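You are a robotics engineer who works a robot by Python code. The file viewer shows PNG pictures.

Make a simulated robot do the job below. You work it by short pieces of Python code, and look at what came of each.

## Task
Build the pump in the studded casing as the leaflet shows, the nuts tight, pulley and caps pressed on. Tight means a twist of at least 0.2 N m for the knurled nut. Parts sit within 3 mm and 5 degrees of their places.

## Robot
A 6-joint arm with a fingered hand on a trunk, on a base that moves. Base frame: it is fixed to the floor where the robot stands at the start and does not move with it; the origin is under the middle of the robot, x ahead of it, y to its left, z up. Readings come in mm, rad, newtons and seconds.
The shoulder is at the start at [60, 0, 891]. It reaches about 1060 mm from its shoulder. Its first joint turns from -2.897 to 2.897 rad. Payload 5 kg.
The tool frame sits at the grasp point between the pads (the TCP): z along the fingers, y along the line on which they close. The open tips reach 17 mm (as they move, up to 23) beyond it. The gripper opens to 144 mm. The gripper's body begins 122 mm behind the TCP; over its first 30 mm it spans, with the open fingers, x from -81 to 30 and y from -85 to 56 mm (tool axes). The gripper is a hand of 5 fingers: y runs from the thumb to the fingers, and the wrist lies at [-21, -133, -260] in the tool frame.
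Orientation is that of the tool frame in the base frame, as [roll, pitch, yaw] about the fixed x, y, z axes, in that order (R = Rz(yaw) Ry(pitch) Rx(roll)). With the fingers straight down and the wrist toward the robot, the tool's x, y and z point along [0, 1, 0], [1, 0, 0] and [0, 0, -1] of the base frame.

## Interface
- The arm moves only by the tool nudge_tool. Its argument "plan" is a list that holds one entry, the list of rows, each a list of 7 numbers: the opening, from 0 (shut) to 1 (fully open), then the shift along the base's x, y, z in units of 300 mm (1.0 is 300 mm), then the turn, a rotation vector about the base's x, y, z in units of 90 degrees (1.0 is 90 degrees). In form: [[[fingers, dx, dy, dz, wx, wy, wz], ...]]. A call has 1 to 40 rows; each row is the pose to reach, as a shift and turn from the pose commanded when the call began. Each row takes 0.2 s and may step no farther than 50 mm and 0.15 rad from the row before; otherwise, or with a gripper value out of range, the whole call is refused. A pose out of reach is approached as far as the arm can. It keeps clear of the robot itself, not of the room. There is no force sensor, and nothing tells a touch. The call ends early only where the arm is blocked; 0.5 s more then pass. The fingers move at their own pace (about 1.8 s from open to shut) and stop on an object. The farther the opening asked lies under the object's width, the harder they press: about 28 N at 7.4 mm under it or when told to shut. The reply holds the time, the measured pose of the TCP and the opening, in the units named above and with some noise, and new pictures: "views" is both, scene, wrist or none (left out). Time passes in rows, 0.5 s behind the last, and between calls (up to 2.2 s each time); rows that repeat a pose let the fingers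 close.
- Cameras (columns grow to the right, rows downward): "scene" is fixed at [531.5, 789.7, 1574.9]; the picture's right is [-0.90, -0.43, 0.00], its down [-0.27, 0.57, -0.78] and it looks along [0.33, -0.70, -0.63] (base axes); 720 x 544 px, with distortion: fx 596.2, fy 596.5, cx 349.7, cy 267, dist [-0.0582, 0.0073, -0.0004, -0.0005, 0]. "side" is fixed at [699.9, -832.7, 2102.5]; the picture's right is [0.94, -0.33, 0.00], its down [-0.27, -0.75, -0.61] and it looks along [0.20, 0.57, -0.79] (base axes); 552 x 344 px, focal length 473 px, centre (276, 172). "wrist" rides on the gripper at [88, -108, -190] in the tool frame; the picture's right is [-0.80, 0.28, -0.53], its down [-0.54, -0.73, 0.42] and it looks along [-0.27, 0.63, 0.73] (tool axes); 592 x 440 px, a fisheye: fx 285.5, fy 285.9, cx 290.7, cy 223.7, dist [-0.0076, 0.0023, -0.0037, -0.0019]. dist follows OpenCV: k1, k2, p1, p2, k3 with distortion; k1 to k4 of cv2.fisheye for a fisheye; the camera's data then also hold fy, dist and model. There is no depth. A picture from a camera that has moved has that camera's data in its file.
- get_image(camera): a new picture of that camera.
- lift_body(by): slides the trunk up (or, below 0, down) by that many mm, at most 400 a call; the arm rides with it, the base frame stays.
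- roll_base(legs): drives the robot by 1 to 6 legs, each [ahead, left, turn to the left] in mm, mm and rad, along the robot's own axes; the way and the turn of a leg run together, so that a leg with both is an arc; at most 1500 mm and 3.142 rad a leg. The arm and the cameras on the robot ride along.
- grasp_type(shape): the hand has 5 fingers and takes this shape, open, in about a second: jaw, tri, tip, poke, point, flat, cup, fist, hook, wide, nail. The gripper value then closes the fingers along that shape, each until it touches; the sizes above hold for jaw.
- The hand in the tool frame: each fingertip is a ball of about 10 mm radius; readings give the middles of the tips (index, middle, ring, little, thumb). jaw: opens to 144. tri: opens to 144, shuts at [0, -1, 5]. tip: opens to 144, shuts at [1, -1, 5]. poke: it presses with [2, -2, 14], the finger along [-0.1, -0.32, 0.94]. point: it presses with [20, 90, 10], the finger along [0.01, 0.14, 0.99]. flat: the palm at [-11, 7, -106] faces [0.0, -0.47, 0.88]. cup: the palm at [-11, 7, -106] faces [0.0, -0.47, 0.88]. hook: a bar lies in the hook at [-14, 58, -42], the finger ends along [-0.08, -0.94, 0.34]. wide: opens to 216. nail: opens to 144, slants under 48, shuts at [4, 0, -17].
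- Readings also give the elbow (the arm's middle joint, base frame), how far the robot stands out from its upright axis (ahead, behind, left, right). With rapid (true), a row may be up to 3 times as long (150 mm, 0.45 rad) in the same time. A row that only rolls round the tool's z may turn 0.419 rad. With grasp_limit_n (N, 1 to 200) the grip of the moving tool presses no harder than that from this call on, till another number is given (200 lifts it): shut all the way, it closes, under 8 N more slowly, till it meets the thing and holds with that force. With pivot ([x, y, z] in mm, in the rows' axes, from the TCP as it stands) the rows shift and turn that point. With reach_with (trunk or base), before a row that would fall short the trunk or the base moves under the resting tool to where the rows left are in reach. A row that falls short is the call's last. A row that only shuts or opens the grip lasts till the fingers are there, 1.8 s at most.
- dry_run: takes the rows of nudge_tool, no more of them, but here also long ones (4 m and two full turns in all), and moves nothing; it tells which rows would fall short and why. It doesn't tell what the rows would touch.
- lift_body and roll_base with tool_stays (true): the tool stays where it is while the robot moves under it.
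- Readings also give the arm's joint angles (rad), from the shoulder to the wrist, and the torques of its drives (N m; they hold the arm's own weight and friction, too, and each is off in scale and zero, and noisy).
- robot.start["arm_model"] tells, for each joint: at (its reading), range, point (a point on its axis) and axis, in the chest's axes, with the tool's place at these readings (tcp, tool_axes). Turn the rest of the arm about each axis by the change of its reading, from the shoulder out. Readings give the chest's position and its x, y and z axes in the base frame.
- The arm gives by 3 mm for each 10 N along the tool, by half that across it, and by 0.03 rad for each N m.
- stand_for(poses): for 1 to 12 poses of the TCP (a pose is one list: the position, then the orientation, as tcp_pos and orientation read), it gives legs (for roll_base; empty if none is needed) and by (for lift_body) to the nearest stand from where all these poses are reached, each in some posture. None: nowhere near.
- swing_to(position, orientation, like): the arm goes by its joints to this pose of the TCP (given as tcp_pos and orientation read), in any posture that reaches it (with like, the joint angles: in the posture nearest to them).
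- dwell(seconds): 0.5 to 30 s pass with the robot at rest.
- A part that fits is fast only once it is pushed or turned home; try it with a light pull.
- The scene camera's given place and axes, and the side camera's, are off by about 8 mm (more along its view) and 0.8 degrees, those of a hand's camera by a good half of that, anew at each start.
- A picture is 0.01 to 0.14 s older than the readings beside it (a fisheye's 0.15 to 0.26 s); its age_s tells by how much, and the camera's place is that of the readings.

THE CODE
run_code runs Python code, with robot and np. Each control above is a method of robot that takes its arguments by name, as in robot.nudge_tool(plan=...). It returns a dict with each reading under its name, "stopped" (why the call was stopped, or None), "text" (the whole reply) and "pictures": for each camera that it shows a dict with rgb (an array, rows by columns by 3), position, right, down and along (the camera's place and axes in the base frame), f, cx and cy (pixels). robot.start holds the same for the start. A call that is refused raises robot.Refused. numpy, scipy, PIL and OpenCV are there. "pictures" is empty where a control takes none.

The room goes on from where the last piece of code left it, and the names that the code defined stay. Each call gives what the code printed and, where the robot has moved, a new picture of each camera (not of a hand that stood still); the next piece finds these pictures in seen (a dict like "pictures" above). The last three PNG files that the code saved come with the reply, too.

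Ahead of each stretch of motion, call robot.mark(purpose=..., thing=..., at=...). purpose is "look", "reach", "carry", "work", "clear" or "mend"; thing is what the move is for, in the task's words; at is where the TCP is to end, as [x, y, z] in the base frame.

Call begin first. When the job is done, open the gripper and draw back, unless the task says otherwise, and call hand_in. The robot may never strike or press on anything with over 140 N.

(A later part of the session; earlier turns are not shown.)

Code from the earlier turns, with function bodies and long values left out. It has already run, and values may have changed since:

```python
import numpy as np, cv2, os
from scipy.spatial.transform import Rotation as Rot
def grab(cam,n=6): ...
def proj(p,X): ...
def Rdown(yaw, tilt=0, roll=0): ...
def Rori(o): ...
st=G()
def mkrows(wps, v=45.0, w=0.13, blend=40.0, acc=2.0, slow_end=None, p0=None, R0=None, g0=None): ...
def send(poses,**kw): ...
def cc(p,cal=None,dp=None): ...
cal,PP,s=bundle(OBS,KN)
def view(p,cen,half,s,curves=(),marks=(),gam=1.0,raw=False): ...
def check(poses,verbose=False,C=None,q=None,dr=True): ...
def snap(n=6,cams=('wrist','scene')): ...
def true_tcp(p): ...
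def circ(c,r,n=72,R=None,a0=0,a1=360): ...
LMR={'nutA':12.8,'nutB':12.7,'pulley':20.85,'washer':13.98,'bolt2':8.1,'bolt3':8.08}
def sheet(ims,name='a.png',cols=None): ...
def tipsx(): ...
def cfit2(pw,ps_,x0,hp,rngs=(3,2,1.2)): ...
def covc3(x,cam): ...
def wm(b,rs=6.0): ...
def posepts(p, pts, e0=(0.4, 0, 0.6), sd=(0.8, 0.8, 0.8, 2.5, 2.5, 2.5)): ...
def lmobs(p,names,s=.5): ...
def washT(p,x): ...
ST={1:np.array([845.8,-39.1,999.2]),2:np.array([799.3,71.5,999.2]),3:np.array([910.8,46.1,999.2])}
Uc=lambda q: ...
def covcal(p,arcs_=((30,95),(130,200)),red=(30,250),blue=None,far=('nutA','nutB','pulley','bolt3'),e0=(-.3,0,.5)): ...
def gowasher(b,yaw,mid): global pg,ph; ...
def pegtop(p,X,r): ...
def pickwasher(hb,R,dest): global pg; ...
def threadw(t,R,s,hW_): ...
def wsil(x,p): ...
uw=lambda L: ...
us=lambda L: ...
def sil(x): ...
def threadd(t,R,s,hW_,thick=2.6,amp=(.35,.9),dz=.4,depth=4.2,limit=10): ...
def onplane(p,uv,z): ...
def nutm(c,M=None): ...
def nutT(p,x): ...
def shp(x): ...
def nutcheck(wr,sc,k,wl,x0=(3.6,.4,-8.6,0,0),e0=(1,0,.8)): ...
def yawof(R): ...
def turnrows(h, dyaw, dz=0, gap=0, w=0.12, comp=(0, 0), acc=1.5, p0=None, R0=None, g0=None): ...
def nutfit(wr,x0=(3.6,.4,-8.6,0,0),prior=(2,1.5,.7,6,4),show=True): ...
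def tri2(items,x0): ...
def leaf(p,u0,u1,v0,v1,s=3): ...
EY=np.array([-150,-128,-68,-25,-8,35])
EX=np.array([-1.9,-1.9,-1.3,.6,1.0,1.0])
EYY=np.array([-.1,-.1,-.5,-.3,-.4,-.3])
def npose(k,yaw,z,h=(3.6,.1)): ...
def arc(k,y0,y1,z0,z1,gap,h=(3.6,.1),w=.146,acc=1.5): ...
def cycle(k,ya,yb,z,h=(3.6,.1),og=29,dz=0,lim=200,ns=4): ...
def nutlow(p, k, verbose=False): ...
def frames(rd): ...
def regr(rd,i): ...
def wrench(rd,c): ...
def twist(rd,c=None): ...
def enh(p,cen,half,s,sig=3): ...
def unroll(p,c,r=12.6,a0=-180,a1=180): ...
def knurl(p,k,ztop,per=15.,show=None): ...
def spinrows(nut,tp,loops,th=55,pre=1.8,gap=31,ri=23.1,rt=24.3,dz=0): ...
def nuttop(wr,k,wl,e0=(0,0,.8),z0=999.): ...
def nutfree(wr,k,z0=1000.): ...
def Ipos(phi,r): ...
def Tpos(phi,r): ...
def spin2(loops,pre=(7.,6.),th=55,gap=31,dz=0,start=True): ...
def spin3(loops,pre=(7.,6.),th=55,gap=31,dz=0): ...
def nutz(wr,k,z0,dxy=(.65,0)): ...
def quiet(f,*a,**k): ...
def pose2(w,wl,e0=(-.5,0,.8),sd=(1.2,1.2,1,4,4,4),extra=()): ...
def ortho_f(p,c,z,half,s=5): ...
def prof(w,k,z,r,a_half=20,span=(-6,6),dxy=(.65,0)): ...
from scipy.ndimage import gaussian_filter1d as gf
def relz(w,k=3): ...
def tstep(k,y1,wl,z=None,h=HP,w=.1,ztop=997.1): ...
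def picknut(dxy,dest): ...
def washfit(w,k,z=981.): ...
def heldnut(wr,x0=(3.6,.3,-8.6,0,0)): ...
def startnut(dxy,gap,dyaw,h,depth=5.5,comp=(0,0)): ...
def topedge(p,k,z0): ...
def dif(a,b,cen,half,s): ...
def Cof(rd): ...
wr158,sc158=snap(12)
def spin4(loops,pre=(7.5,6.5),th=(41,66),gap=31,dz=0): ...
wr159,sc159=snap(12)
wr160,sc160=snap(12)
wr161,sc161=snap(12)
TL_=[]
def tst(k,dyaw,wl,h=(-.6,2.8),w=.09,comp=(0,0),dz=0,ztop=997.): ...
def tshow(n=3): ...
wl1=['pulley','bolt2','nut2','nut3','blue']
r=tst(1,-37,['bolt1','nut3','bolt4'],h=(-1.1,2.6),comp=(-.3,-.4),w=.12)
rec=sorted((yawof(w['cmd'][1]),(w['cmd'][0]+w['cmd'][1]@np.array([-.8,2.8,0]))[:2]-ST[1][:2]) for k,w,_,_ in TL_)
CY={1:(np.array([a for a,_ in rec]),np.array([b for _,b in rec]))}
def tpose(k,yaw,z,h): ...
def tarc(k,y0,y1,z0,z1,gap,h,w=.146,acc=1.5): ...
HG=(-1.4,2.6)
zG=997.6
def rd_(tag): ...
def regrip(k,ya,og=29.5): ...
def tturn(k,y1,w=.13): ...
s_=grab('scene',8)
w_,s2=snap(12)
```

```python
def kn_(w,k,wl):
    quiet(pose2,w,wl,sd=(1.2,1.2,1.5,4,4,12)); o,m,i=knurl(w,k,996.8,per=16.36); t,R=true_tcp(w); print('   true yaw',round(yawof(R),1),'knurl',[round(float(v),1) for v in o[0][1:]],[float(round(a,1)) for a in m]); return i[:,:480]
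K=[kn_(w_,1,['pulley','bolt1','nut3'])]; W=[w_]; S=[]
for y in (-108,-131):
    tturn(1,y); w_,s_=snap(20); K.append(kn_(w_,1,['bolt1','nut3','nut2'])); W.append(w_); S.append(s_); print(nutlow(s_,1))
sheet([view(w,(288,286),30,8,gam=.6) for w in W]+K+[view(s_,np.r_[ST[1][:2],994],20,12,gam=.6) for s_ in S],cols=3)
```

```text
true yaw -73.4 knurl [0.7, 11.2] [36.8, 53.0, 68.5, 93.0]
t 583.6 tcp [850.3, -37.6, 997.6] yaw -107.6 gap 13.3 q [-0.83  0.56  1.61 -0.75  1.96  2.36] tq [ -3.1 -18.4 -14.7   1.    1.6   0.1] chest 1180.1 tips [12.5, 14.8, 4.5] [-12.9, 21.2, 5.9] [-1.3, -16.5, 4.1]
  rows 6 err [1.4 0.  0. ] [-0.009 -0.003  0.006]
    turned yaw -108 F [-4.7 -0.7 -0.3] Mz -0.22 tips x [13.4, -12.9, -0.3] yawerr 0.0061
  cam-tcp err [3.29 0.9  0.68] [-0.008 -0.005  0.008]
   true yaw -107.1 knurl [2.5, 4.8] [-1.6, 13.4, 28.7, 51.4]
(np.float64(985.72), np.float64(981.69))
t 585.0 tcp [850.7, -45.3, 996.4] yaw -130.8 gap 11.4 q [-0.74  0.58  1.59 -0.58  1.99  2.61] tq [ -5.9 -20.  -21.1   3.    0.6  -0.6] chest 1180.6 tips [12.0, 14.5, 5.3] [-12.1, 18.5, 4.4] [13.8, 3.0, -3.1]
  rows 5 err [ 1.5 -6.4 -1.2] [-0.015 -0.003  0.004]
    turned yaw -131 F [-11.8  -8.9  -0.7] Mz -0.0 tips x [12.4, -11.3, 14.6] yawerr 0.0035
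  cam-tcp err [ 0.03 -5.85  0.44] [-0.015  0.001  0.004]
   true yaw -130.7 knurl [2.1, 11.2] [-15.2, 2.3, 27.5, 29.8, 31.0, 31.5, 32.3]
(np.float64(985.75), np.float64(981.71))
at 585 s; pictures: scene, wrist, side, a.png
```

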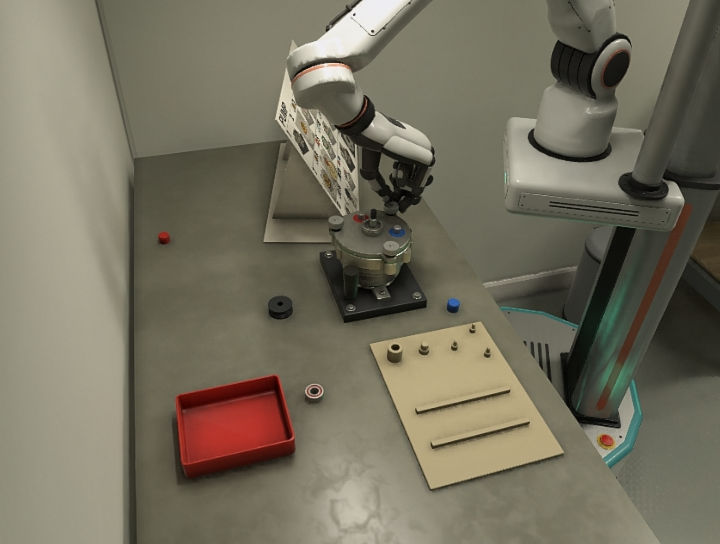

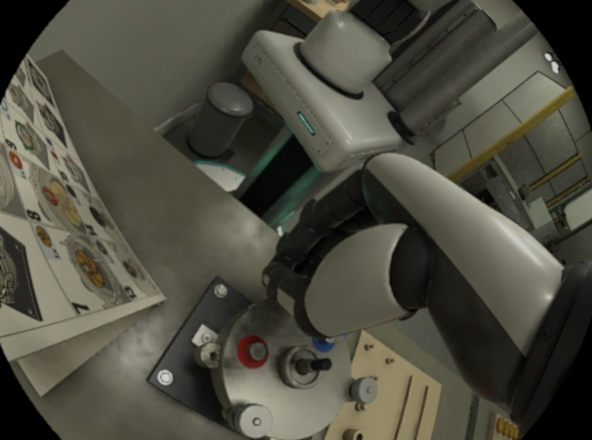

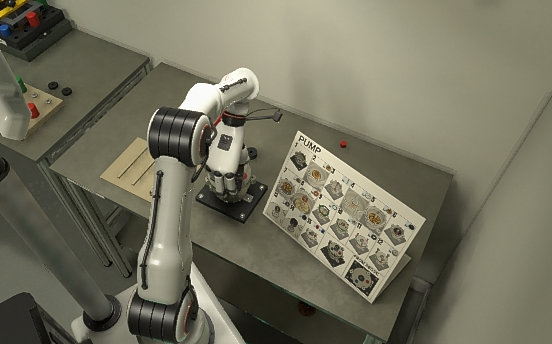

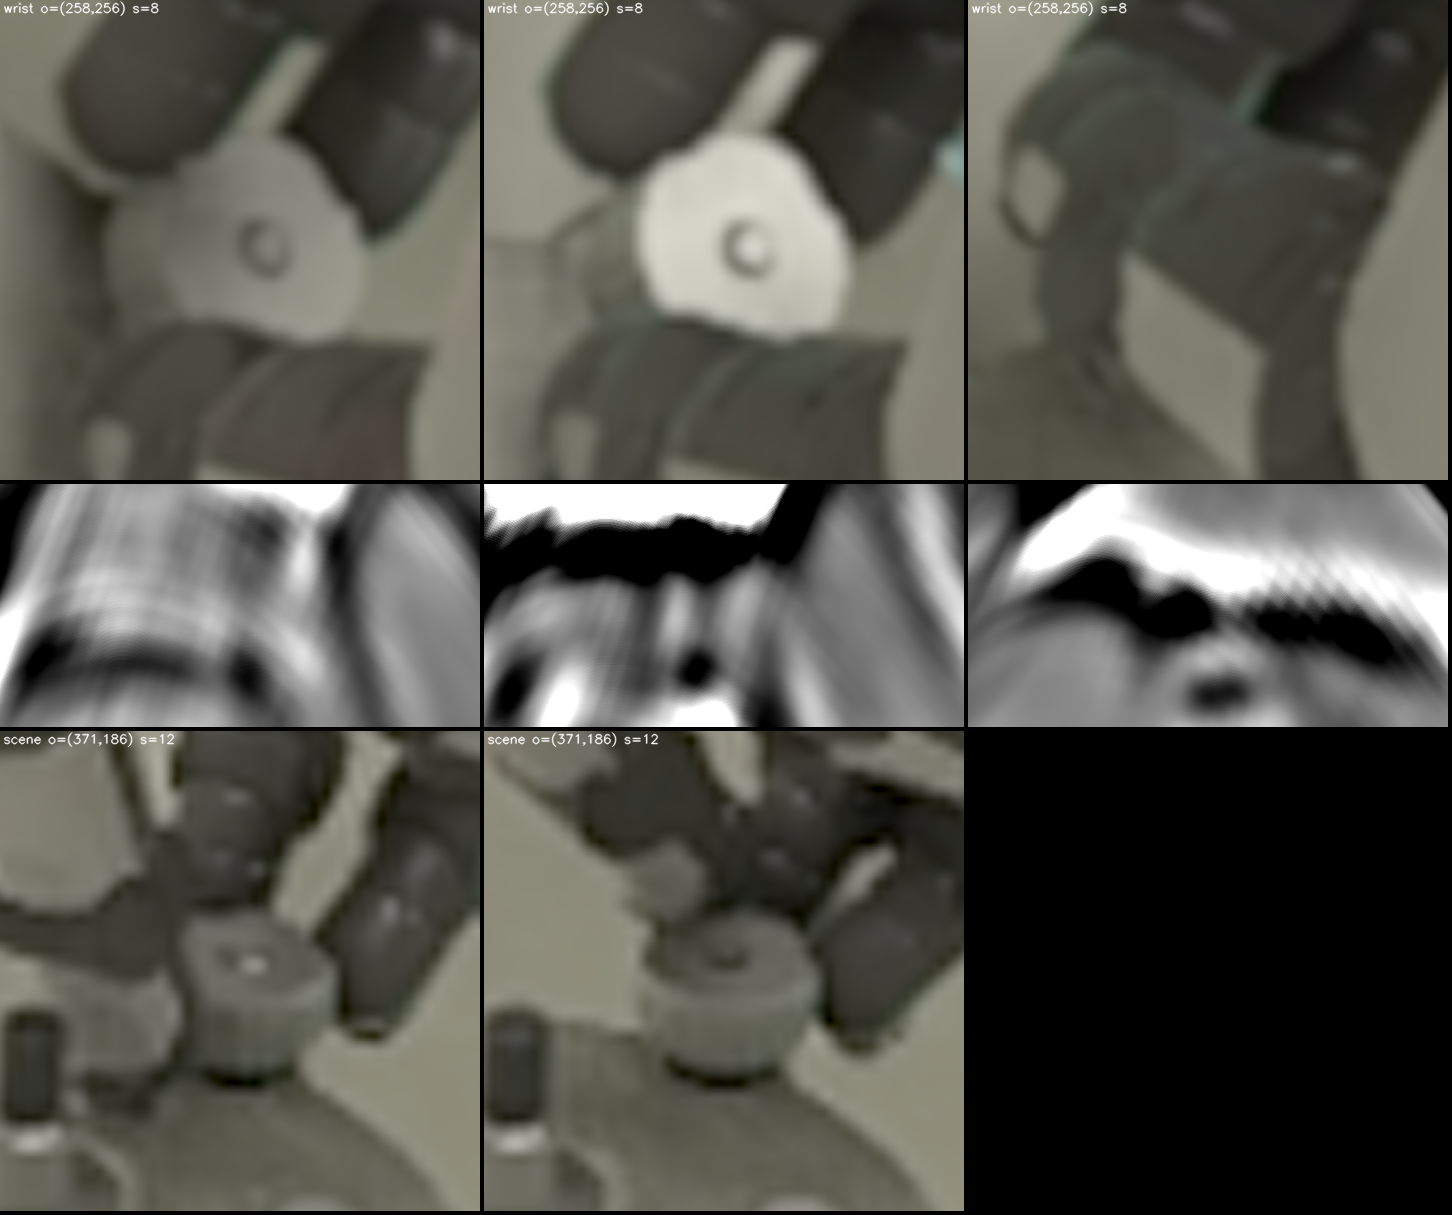

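```python
robot.mark(purpose="mend",thing="knurled nut",at=list(st.p))
p0,R0=st.p.copy(),st.R.copy()
r=send([(p0,R0,34)]*2); rd_('open'); print(tipsx().tolist())
wr162,sc162=snap(20)
def faredge(p,k,z0=997):
    c=ST[k][:2]; d=cc(p)['position'][:2]-c; a0=np.degrees(np.arctan2(d[1],d[0]))+180; zs=np.arange(-6,6,.05); out=[]
    for dz in zs:
        uv=proj(cc(p),circ(np.r_[c,z0+dz],12.45,11,None,a0-30,a0+30)).astype(np.float32); out.append(cv2.remap(p['f32'],uv[None,:,0],uv[None,:,1],cv2.INTER_CUBIC)[0].mean(0))
    out=np.array(out); g=np.linalg.norm(np.gradient(gf(out,14,axis=0),axis=0),axis=1); return (z0+zs[g.argmax()]).round(2)
SS=[sc158,sc159,sc160,sc161,TL_[0][2],TL_[1][2],TL_[5][2],sc162]
print([(float(faredge(p,1)),float(topedge(p,1,997)),float(nutlow(p,1)[0])) for p in SS])
sheet([view(p,np.r_[ST[1][:2],992],13,18,[circ(np.r_[ST[1][:2],997],12.45,40)],gam=.7) for p in (sc160,sc161,TL_[5][2],sc162)])
```

```text
t 586.2 tcp [848.8, -38.7, 998.1] yaw -131.0 gap 34.4 q [-0.73  0.58  1.58 -0.56  1.98  2.61] tq [  0.1 -18.7 -15.1   0.3   1.1  -0. ] chest 1179.4 tips [12.9, 26.7, 4.7] [-11.7, 27.3, 5.3] [0.1, -29.2, 5.5]
  rows 2 err [-0.4  0.2  0.5] [-0.001  0.001 -0.   ]
    open yaw -131 F [-0.1 -0.3 -0.3] Mz 0.0 tips x [13.0, -11.2, 0.6] yawerr -0.0004
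[[13.0, 25.9, 4.6], [-11.2, 27.1, 4.6], [0.6, -29.5, 4.6]]
  cam-tcp err [0.61 0.68 0.64] [0.001 0.002 0.004]
[(1001.05, 998.9, 989.44), (998.2, 996.9, 986.92), (997.4, 996.15, 986.08), (991.85, 996.5, 986.11), (997.4, 996.45, 986.08), (1001.3, 996.55, 986.03), (996.95, 996.5, 985.84), (996.95, 996.1, 985.95)]
at 586 s; pictures: scene, wrist, side, a.png
```

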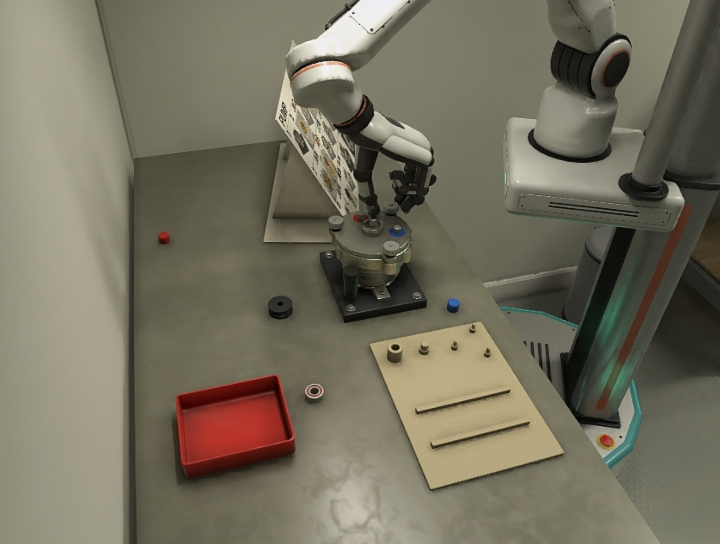

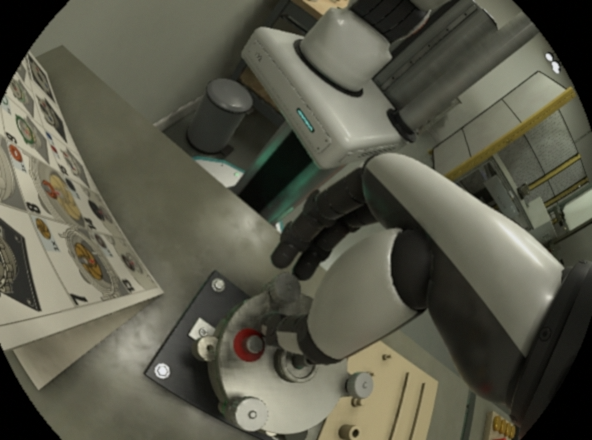

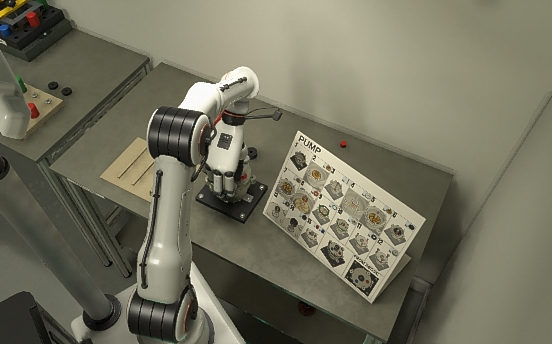

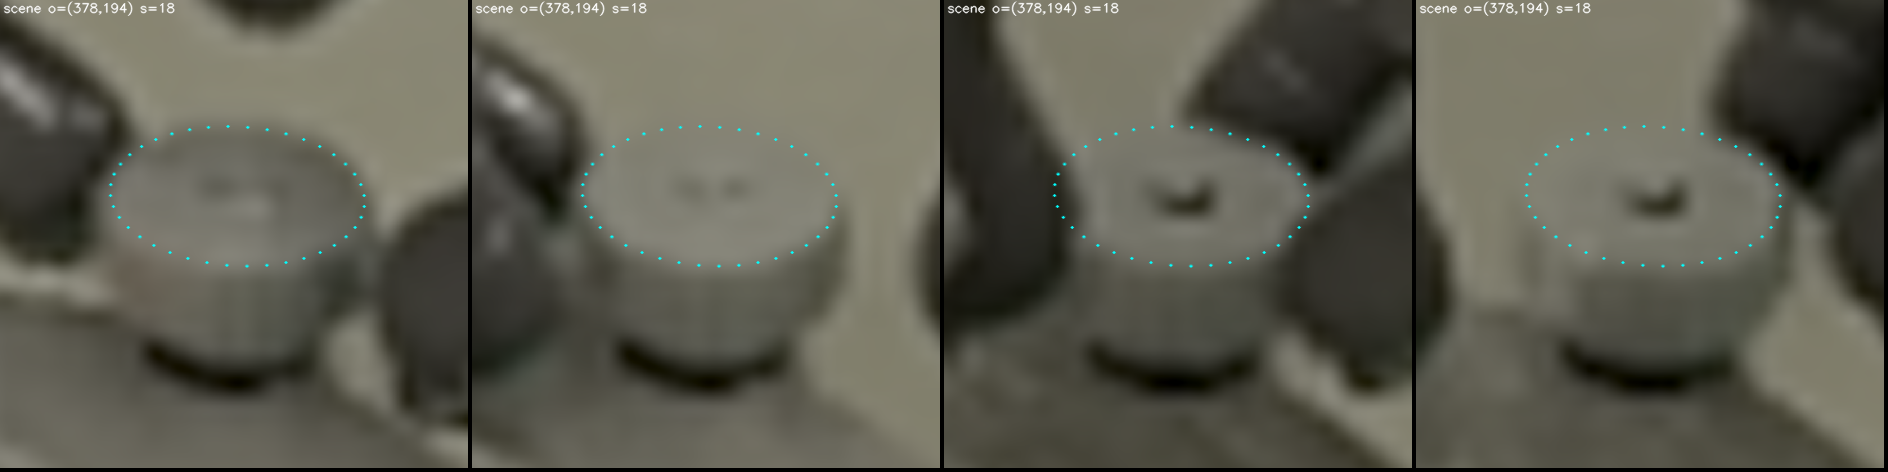

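```python
HG=(-.2,2.6); zG=997.3
robot.mark(purpose="work",thing="knurled nut",at=list(tpose(1,-7,zG,HG)[0]))
r=send(tarc(1,-131,-7,st.p[2],zG,30,(HG[0],2.0))+[tpose(1,-7,zG,(HG[0],2.0))+(30,)]); rd_('open')
wA,sA=snap(40)
back=tarc(1,-7,17.5,zG,zG,30,(HG[0],2.0),acc=1); pa,Ra=tpose(1,17.5,zG,HG)
r=send(back+[(pa,Ra,0)]*6,grasp_limit_n=200); rd_('gripped'); print(tipsx().tolist())
tturn(1,-7); print(tipsx().tolist())
wB,sB=snap(40)
def sknurl(p,k):
    c=np.r_[ST[k][:2],997.]; d=cc(p)['position']-c; a=np.degrees(np.arctan2(d[1],d[0])); u=unroll(p,c,a0=a-60,a1=a+60)[:,:480]; zz=np.arange(3,-14,-.07)
    pr=u[(zz<-3)&(zz>-8.5)].mean(0); f=pr-gf(pr,30); return f,np.repeat(np.clip(128+(u-cv2.GaussianBlur(u,(0,0),30))*18,0,255).astype(np.uint8)[...,None],3,-1)
fa,ia=sknurl(sA,1); fb,ib=sknurl(sB,1); print(fa[120:360:8].round(1)); print(fb[120:360:8].round(1))
ka=kn_(wA,1,wl1); kb=kn_(wB,1,wl1)
sheet([np.vstack([ia,ib]),np.vstack([ka,kb]),view(sA,np.r_[ST[1][:2],992],13,18,gam=.7),view(sB,np.r_[ST[1][:2],992],13,18,gam=.7),enh(wA,(286,286),26,9),enh(wB,(286,286),26,9)],cols=4)
```

```text
t 590.3 tcp [841.4, -38.8, 997.7] yaw -7.1 gap 29.7 q [-1.03  0.11  2.27 -1.16  1.02  1.77] tq [ -0.2 -12.2 -16.5  -1.4   0.3  -0. ] chest 1179.9 tips [12.2, 24.4, 4.6] [-12.2, 25.5, 4.5] [-0.3, -25.6, 4.9]
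  rows 18 err [-1.3  0.1  0.4] [-0.003  0.001 -0.002]
    open yaw -7 F [-0.3 -0.3 -0.6] Mz -0.01 tips x [12.0, -12.1, -0.2] yawerr -0.0016
  cam-tcp err [ 0.14 -0.04  0.1 ] [-0.004 -0.001  0.001]
t 593.3 tcp [843.8, -41.3, 995.9] yaw 17.0 gap 18.5 q [-0.95 -0.01  2.41 -1.23  0.67  1.61] tq [ -0.7 -11.1 -18.8  -1.4  -0.    0. ] chest 1179.9 tips [12.3, 18.9, 4.8] [-11.7, 18.9, 4.4] [0.9, -18.2, 3.3]
  rows 10 err [ 0.8 -1.3 -1.4] [-0.001 -0.001 -0.009]
    gripped yaw 18 F [ 0.6  1.6 -0.9] Mz -0.01 tips x [11.7, -12.4, 0.3] yawerr -0.0092
[[11.7, 19.4, 4.3], [-12.4, 19.2, 4.3], [0.3, -17.7, 3.3]]
t 594.7 tcp [843.8, -37.6, 997.1] yaw -7.1 gap 16.9 q [-1.03  0.11  2.27 -1.17  1.02  1.78] tq [  1.6 -12.8 -15.8  -1.4   1.1   0. ] chest 1180.7 tips [12.0, 17.2, 5.0] [-12.2, 20.6, 6.1] [-5.2, -17.6, 3.7]
  rows 5 err [ 1.7  1.3 -0.2] [ 0.    -0.005 -0.002]
    turned yaw -7 F [-3.2  1.  -2.6] Mz -0.17 tips x [13.1, -11.7, -5.2] yawerr -0.0016
[[13.1, 17.5, 4.3], [-11.7, 20.5, 5.3], [-5.2, -16.6, 2.3]]
  cam-tcp err [-0.01  2.24  0.07] [ 0.002 -0.003  0.004]
[ 1.   0.8  0.8  0.9  1.   1.1  1.   0.6 -0.1 -0.7 -1.  -0.6  0.3  1.2  1.6  1.1  0.2 -0.7 -1.3 -1.2 -0.5  0.3  0.6  0.5  0.3  0.1 -0.2 -0.4 -0.2  0. ]
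[ 3.   3.7  3.7  2.4  0.5 -1.2 -1.7 -1.2 -0.3  0.7  1.3  1.4  1.1  0.6  0.1 -0.4 -1.  -1.3 -1.1  0.2  2.1  3.7  4.   2.8  0.8 -1.3 -2.8 -2.8 -1.2  0.8]
   true yaw -6.9 knurl [1.7, 14.6] [100.7, 101.2, 117.2, 120.5, 121.0, 121.7, 138.0, 155.2]
   true yaw -6.0 knurl [1.2, 12.0] [99.1, 114.6, 136.3, 154.8]
scaled 0.9937238493723849
at 595 s; pictures: scene, wrist, side, a.png
```

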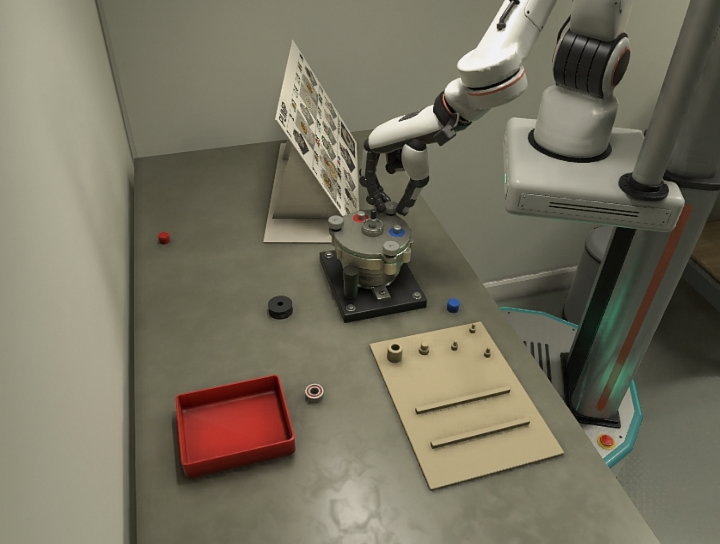

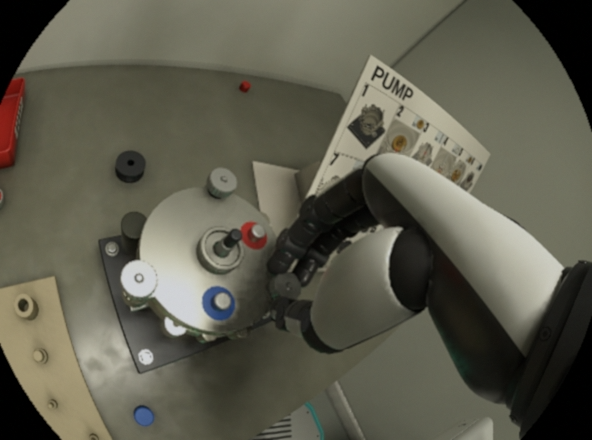

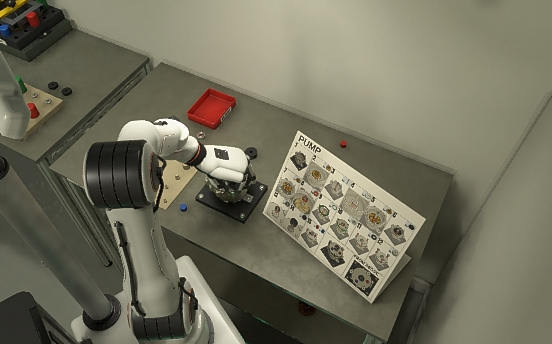

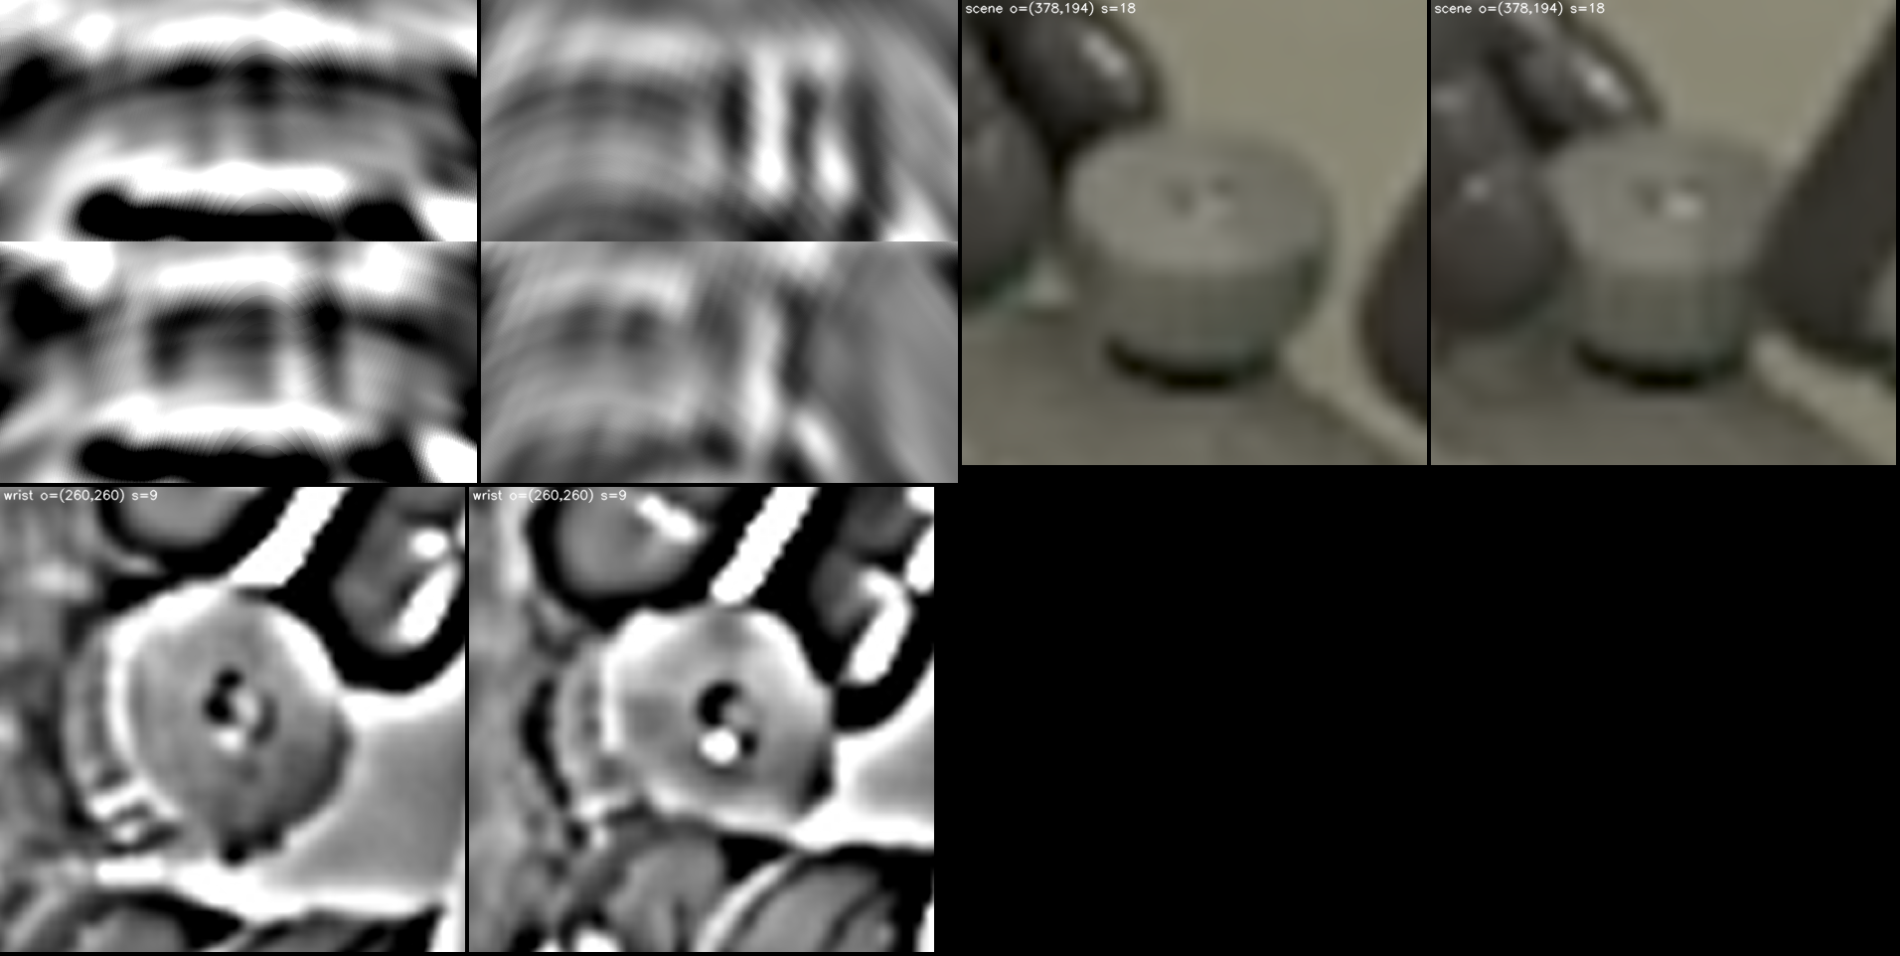

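```python
tturn(1,-23,w=.1); print(tipsx().tolist())
wC,sC=snap(30); kc=kn_(wC,1,['pulley','nut2','nut3','bolt2'])
r=robot.dwell(seconds=.5); st.last=r; rd_('dwell')
sheet([np.vstack([ka,kb,kc]),view(wB,(288,286),30,10,gam=.6),view(wC,(288,286),30,10,gam=.6)])
```

```text
t 596.0 tcp [844.2, -37.2, 997.0] yaw -22.4 gap 16.8 q [-1.05  0.2   2.16 -1.1   1.22  1.86] tq [  1.7 -13.3 -14.   -1.1   1.2   0.2] chest 1180.7 tips [12.8, 16.9, 3.8] [-12.2, 20.6, 6.1] [-4.4, -17.0, 2.7]
  rows 4 err [ 1.5  1.  -0.3] [-0.    -0.001  0.01 ]
    turned yaw -23 F [-2.4  1.2  0. ] Mz -0.35 tips x [13.1, -11.8, -3.6] yawerr 0.0096
[[13.1, 17.6, 4.3], [-11.8, 20.5, 5.3], [-3.6, -16.6, 2.3]]
  cam-tcp err [0.67 1.61 0.1 ] [ 0.001 -0.002  0.015]
   true yaw -22.2 knurl [1.8, 0.9] [90.6, 106.1, 125.9]
    dwell yaw -23 F [-2.3 -0.1 -0.6] Mz -0.31 tips x [13.5, -11.8, -1.4] yawerr 0.0116
at 596 s; pictures: scene, wrist, side, a.png
```

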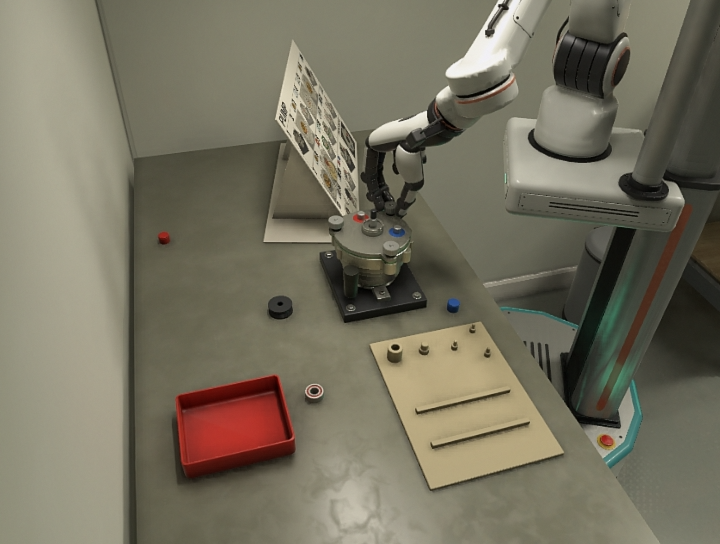

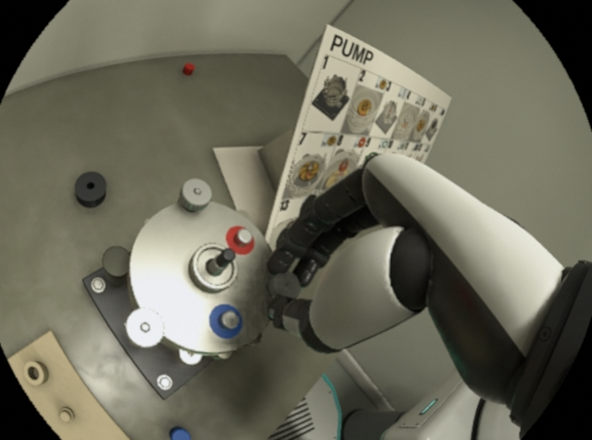

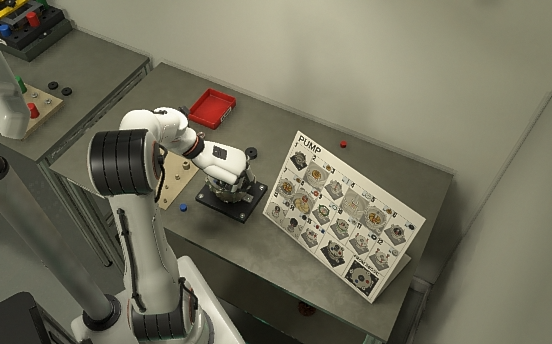

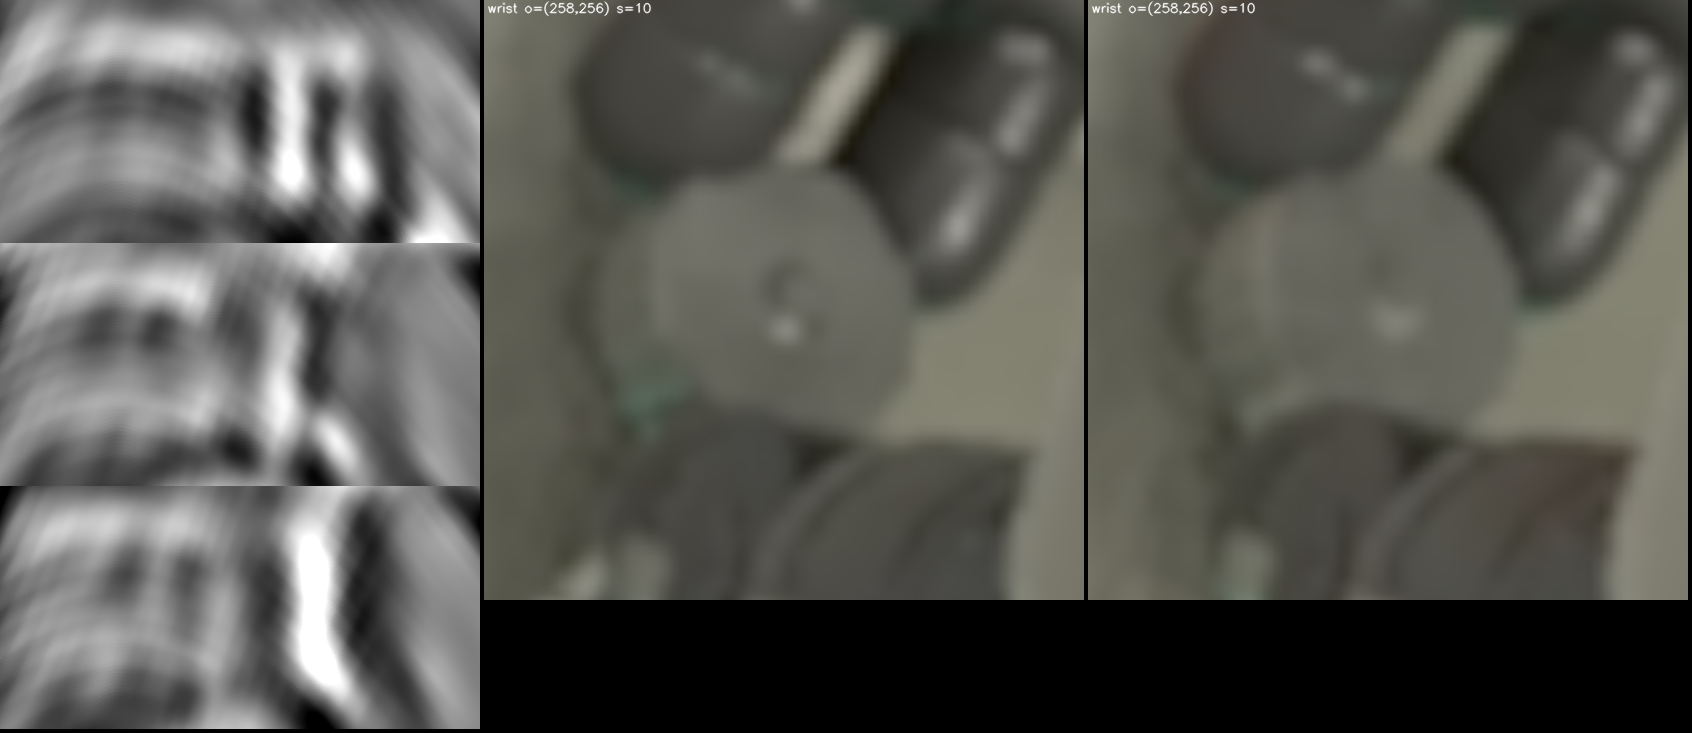

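```python
tturn(1,-48,w=.1); print(tipsx().tolist())
wD,sD=snap(20); kd=kn_(wD,1,['pulley','bolt3','nut3','bolt1'])
sheet([np.vstack([kc,kd]),view(wC,(288,286),30,10,gam=.6),view(wD,(288,286),30,10,gam=.6)])
```

```text
t 598.1 tcp [850.2, -39.1, 995.3] yaw -47.9 gap 15.7 q [-1.01  0.34  1.96 -1.01  1.51  1.97] tq [ -9.4 -15.7 -14.4   1.7   1.2  -0.6] chest 1180.8 tips [10.9, 14.9, 4.6] [-13.1, 15.7, 4.3] [16.0, 1.1, -2.4]
  rows 6 err [ 6.1 -1.8 -2. ] [-0.005 -0.001  0.002]
    turned yaw -48 F [ -9.9 -12.9  -3.2] Mz 0.03 tips x [11.6, -12.4, 15.8] yawerr 0.002
[[11.6, 15.4, 3.3], [-12.4, 16.7, 3.3], [15.8, 1.8, -2.7]]
  cam-tcp err [ 6.44 -1.48 -0.12] [-0.003 -0.002  0.003]
   true yaw -47.1 knurl [0.6, 11.5] [57.1, 67.3, 86.3, 86.8, 99.1, 118.6, 119.3, 120.1]
at 598 s; pictures: scene, wrist, side, a.png
```

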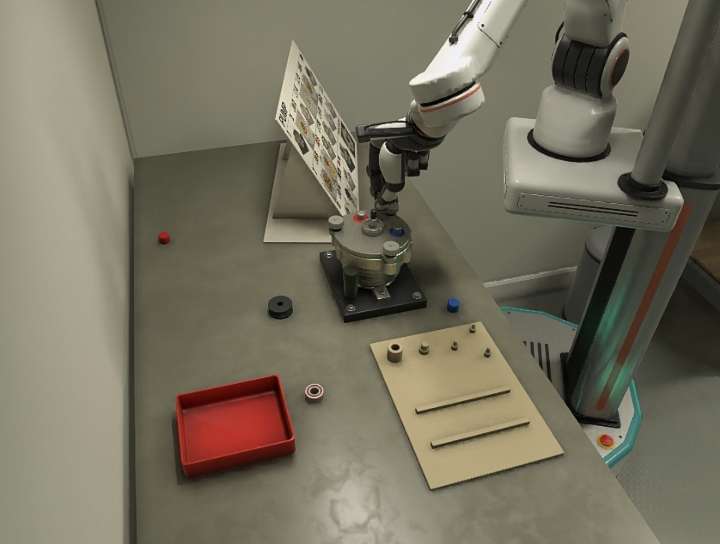

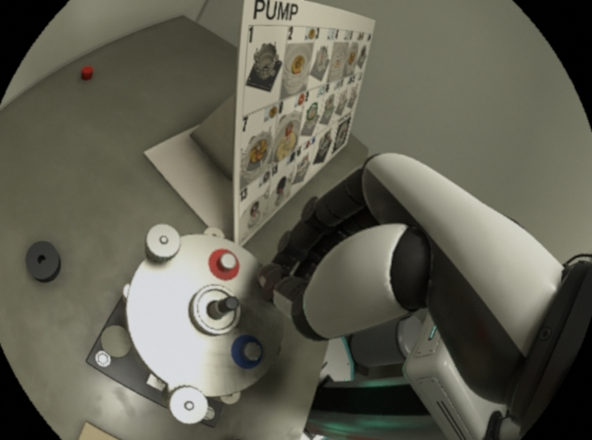

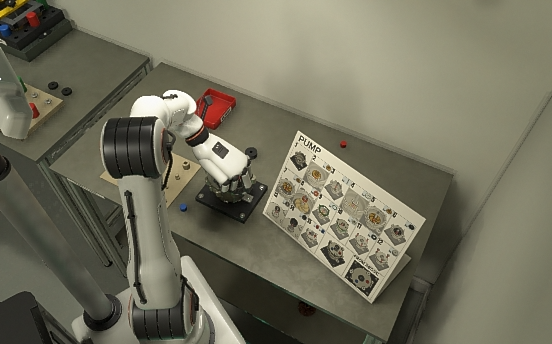

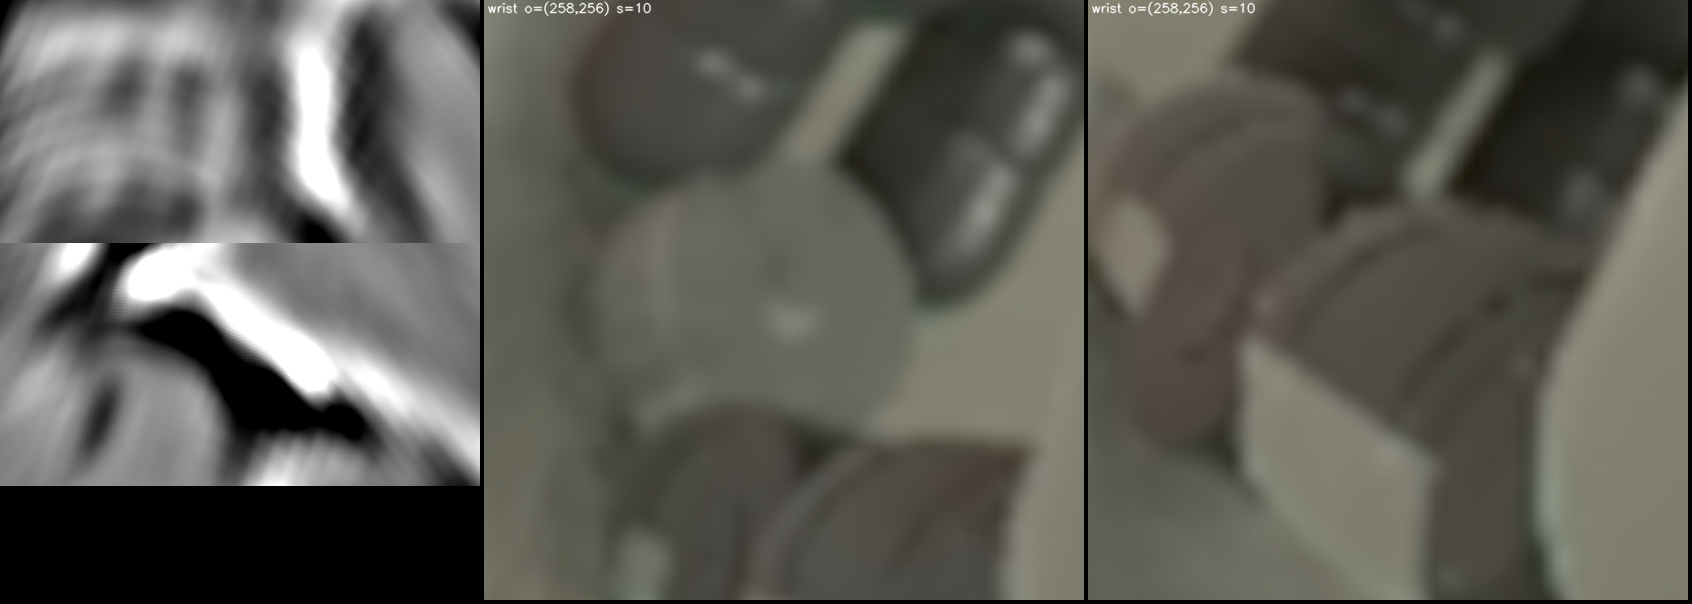

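```python
robot.mark(purpose="clear",thing="knurled nut",at=[float(v) for v in st.p])
r=send([(st.p,st.R,34)]*2)
print(r['text'])
import inspect
print(CY,HG,zG,ST)
```

```text
t 599.2 tcp [844.3, -37.5, 996.4] yaw -48.2 gap 35.6 q [-1.02  0.34  1.96 -1.01  1.52  1.97] tq [  0.6 -15.7 -14.7  -1.3   0.4  -0.1] chest 1179.6 tips [13.3, 26.5, 5.8] [-13.6, 26.5, 5.8] [-2.0, -31.0, 4.2]
  rows 2 err [ 0.2 -0.2 -0.9] [-0.003 -0.    -0.004]
time: 599.2
tcp_pos: [844.3, -37.5, 996.4]
orientation: [3.139, 0.002, 0.729]
finger_gap: 35.6
shape: tri
fingertips: [[13.3, 26.5, 5.8], [-13.6, 26.5, 5.8], [-35.7, -9.8, -77.4], [-50.4, -12.0, -88.0], [-2.0, -31.0, 4.2]]
joint angles: [-1.019, 0.337, 0.0, 1.96, -1.007, 1.515, 1.97]
joint torques: [0.62, -15.71, -0.47, -14.68, -1.27, 0.35, -0.12]
elbow: [643.7, -271.2, 1503.6]
joints allow a turn about the tool's z of: [1.92, -1.571]
trunk travel left (down, up): [-590.0, 0.0]
robot x, y, heading: [543.4, -433.8, 0.265]
stands out: [449.0, 319.0, 482.0, 319.0]
chest position: [543.7, -434.4, 1179.6]
chest axes: [[0.9653, 0.2612, -0.0004], [-0.2612, 0.9653, -0.0015], [0.0, 0.0015, 1.0]]
{1: (array([-145., -108.,  -75.,  -45.,   -7.,   18.]), array([[ 0.449, -1.039],
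       [ 0.964, -0.561],
       [ 0.652, -0.202],
       [-0.222, -0.247],
       [-1.163, -0.275],
       [-0.277, -0.267]]))} (-0.2, 2.6) 997.3 {1: array([845.8, -39.1, 999.2]), 2: array([799.3,  71.5, 999.2]), 3: array([910.8,  46.1, 999.2])}
at 599 s; pictures: scene, wrist, side
```

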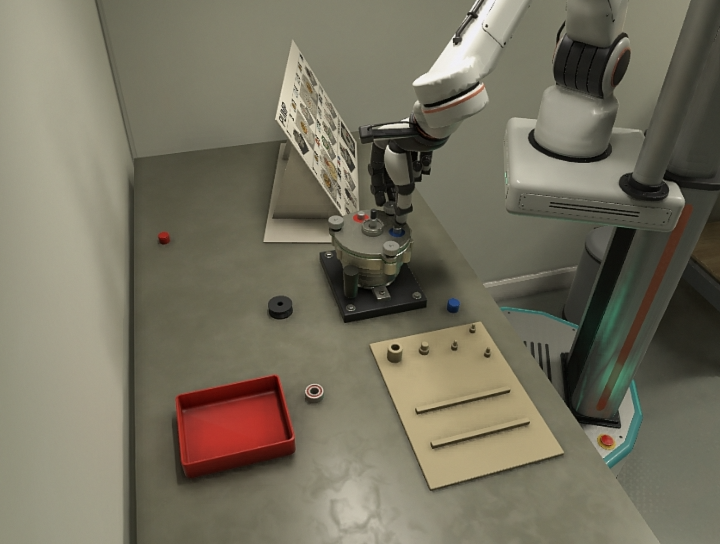

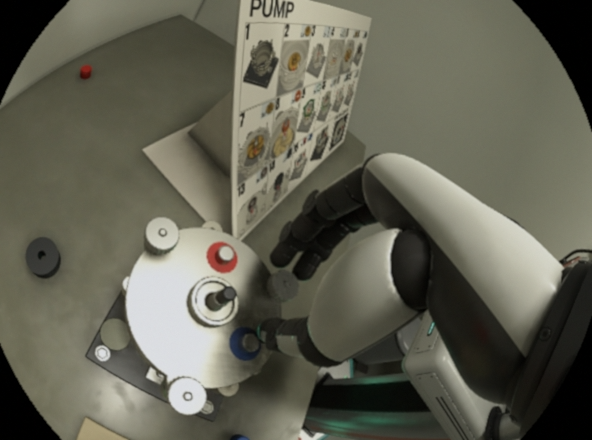

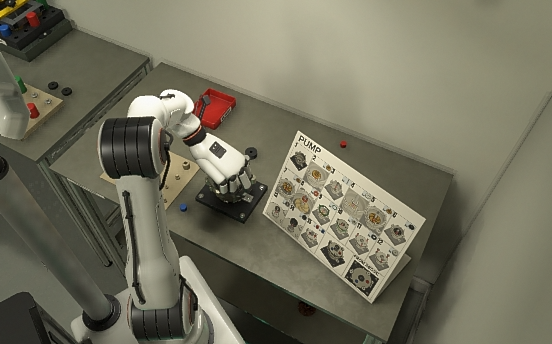

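```python
print(EY,EX,EYY)
Yt=np.array([-150,-128,-100,-68,-45,-25,-8,25.])
for k in (2,3):
    CY[k]=(Yt,np.array([[-np.interp(y,EY,EX),-np.interp(y,EY,EYY)] for y in Yt]))
print(CY[3])
pa,Ra=tpose(3,25,zG,HG)
rows=mkrows([(st.p+[0,0,45],None,36),(pa+[0,0,47],Ra,36),(pa+[0,0,22],Ra,36)],v=40,blend=22)
check(rows)
rs=tarc(3,25,-130,zG,zG,0,HG); check(rs,q=check(rows,dr=False),dr=False)
```

```text
[-150 -128  -68  -25   -8   35] [-1.9 -1.9 -1.3  0.6  1.   1. ] [-0.1 -0.1 -0.5 -0.3 -0.4 -0.3]
(array([-150., -128., -100.,  -68.,  -45.,  -25.,   -8.,   25.]), array([[ 1.9  ,  0.1  ],
       [ 1.9  ,  0.1  ],
       [ 1.62 ,  0.287],
       [ 1.3  ,  0.5  ],
       [ 0.284,  0.393],
       [-0.6  ,  0.3  ],
       [-1.   ,  0.4  ],
       [-1.   ,  0.323]]))
n 13 min clear [198  51 287] max dq 0.12 min|q6| 0.57 q end [-0.84  0.18  0.    2.12 -1.06  0.57  1.27]
every row is in reach
n 13 min clear [198  51 287] max dq 0.12 min|q6| 0.57 q end [-0.84  0.18  0.    2.12 -1.06  0.57  1.27]
n 21 min clear [148  45 164] max dq 0.14 min|q6| 0.58 q end [-0.73  0.9   0.    1.05 -0.79  2.33  2.39]
at 599 s; pictures: scene, wrist, side
```

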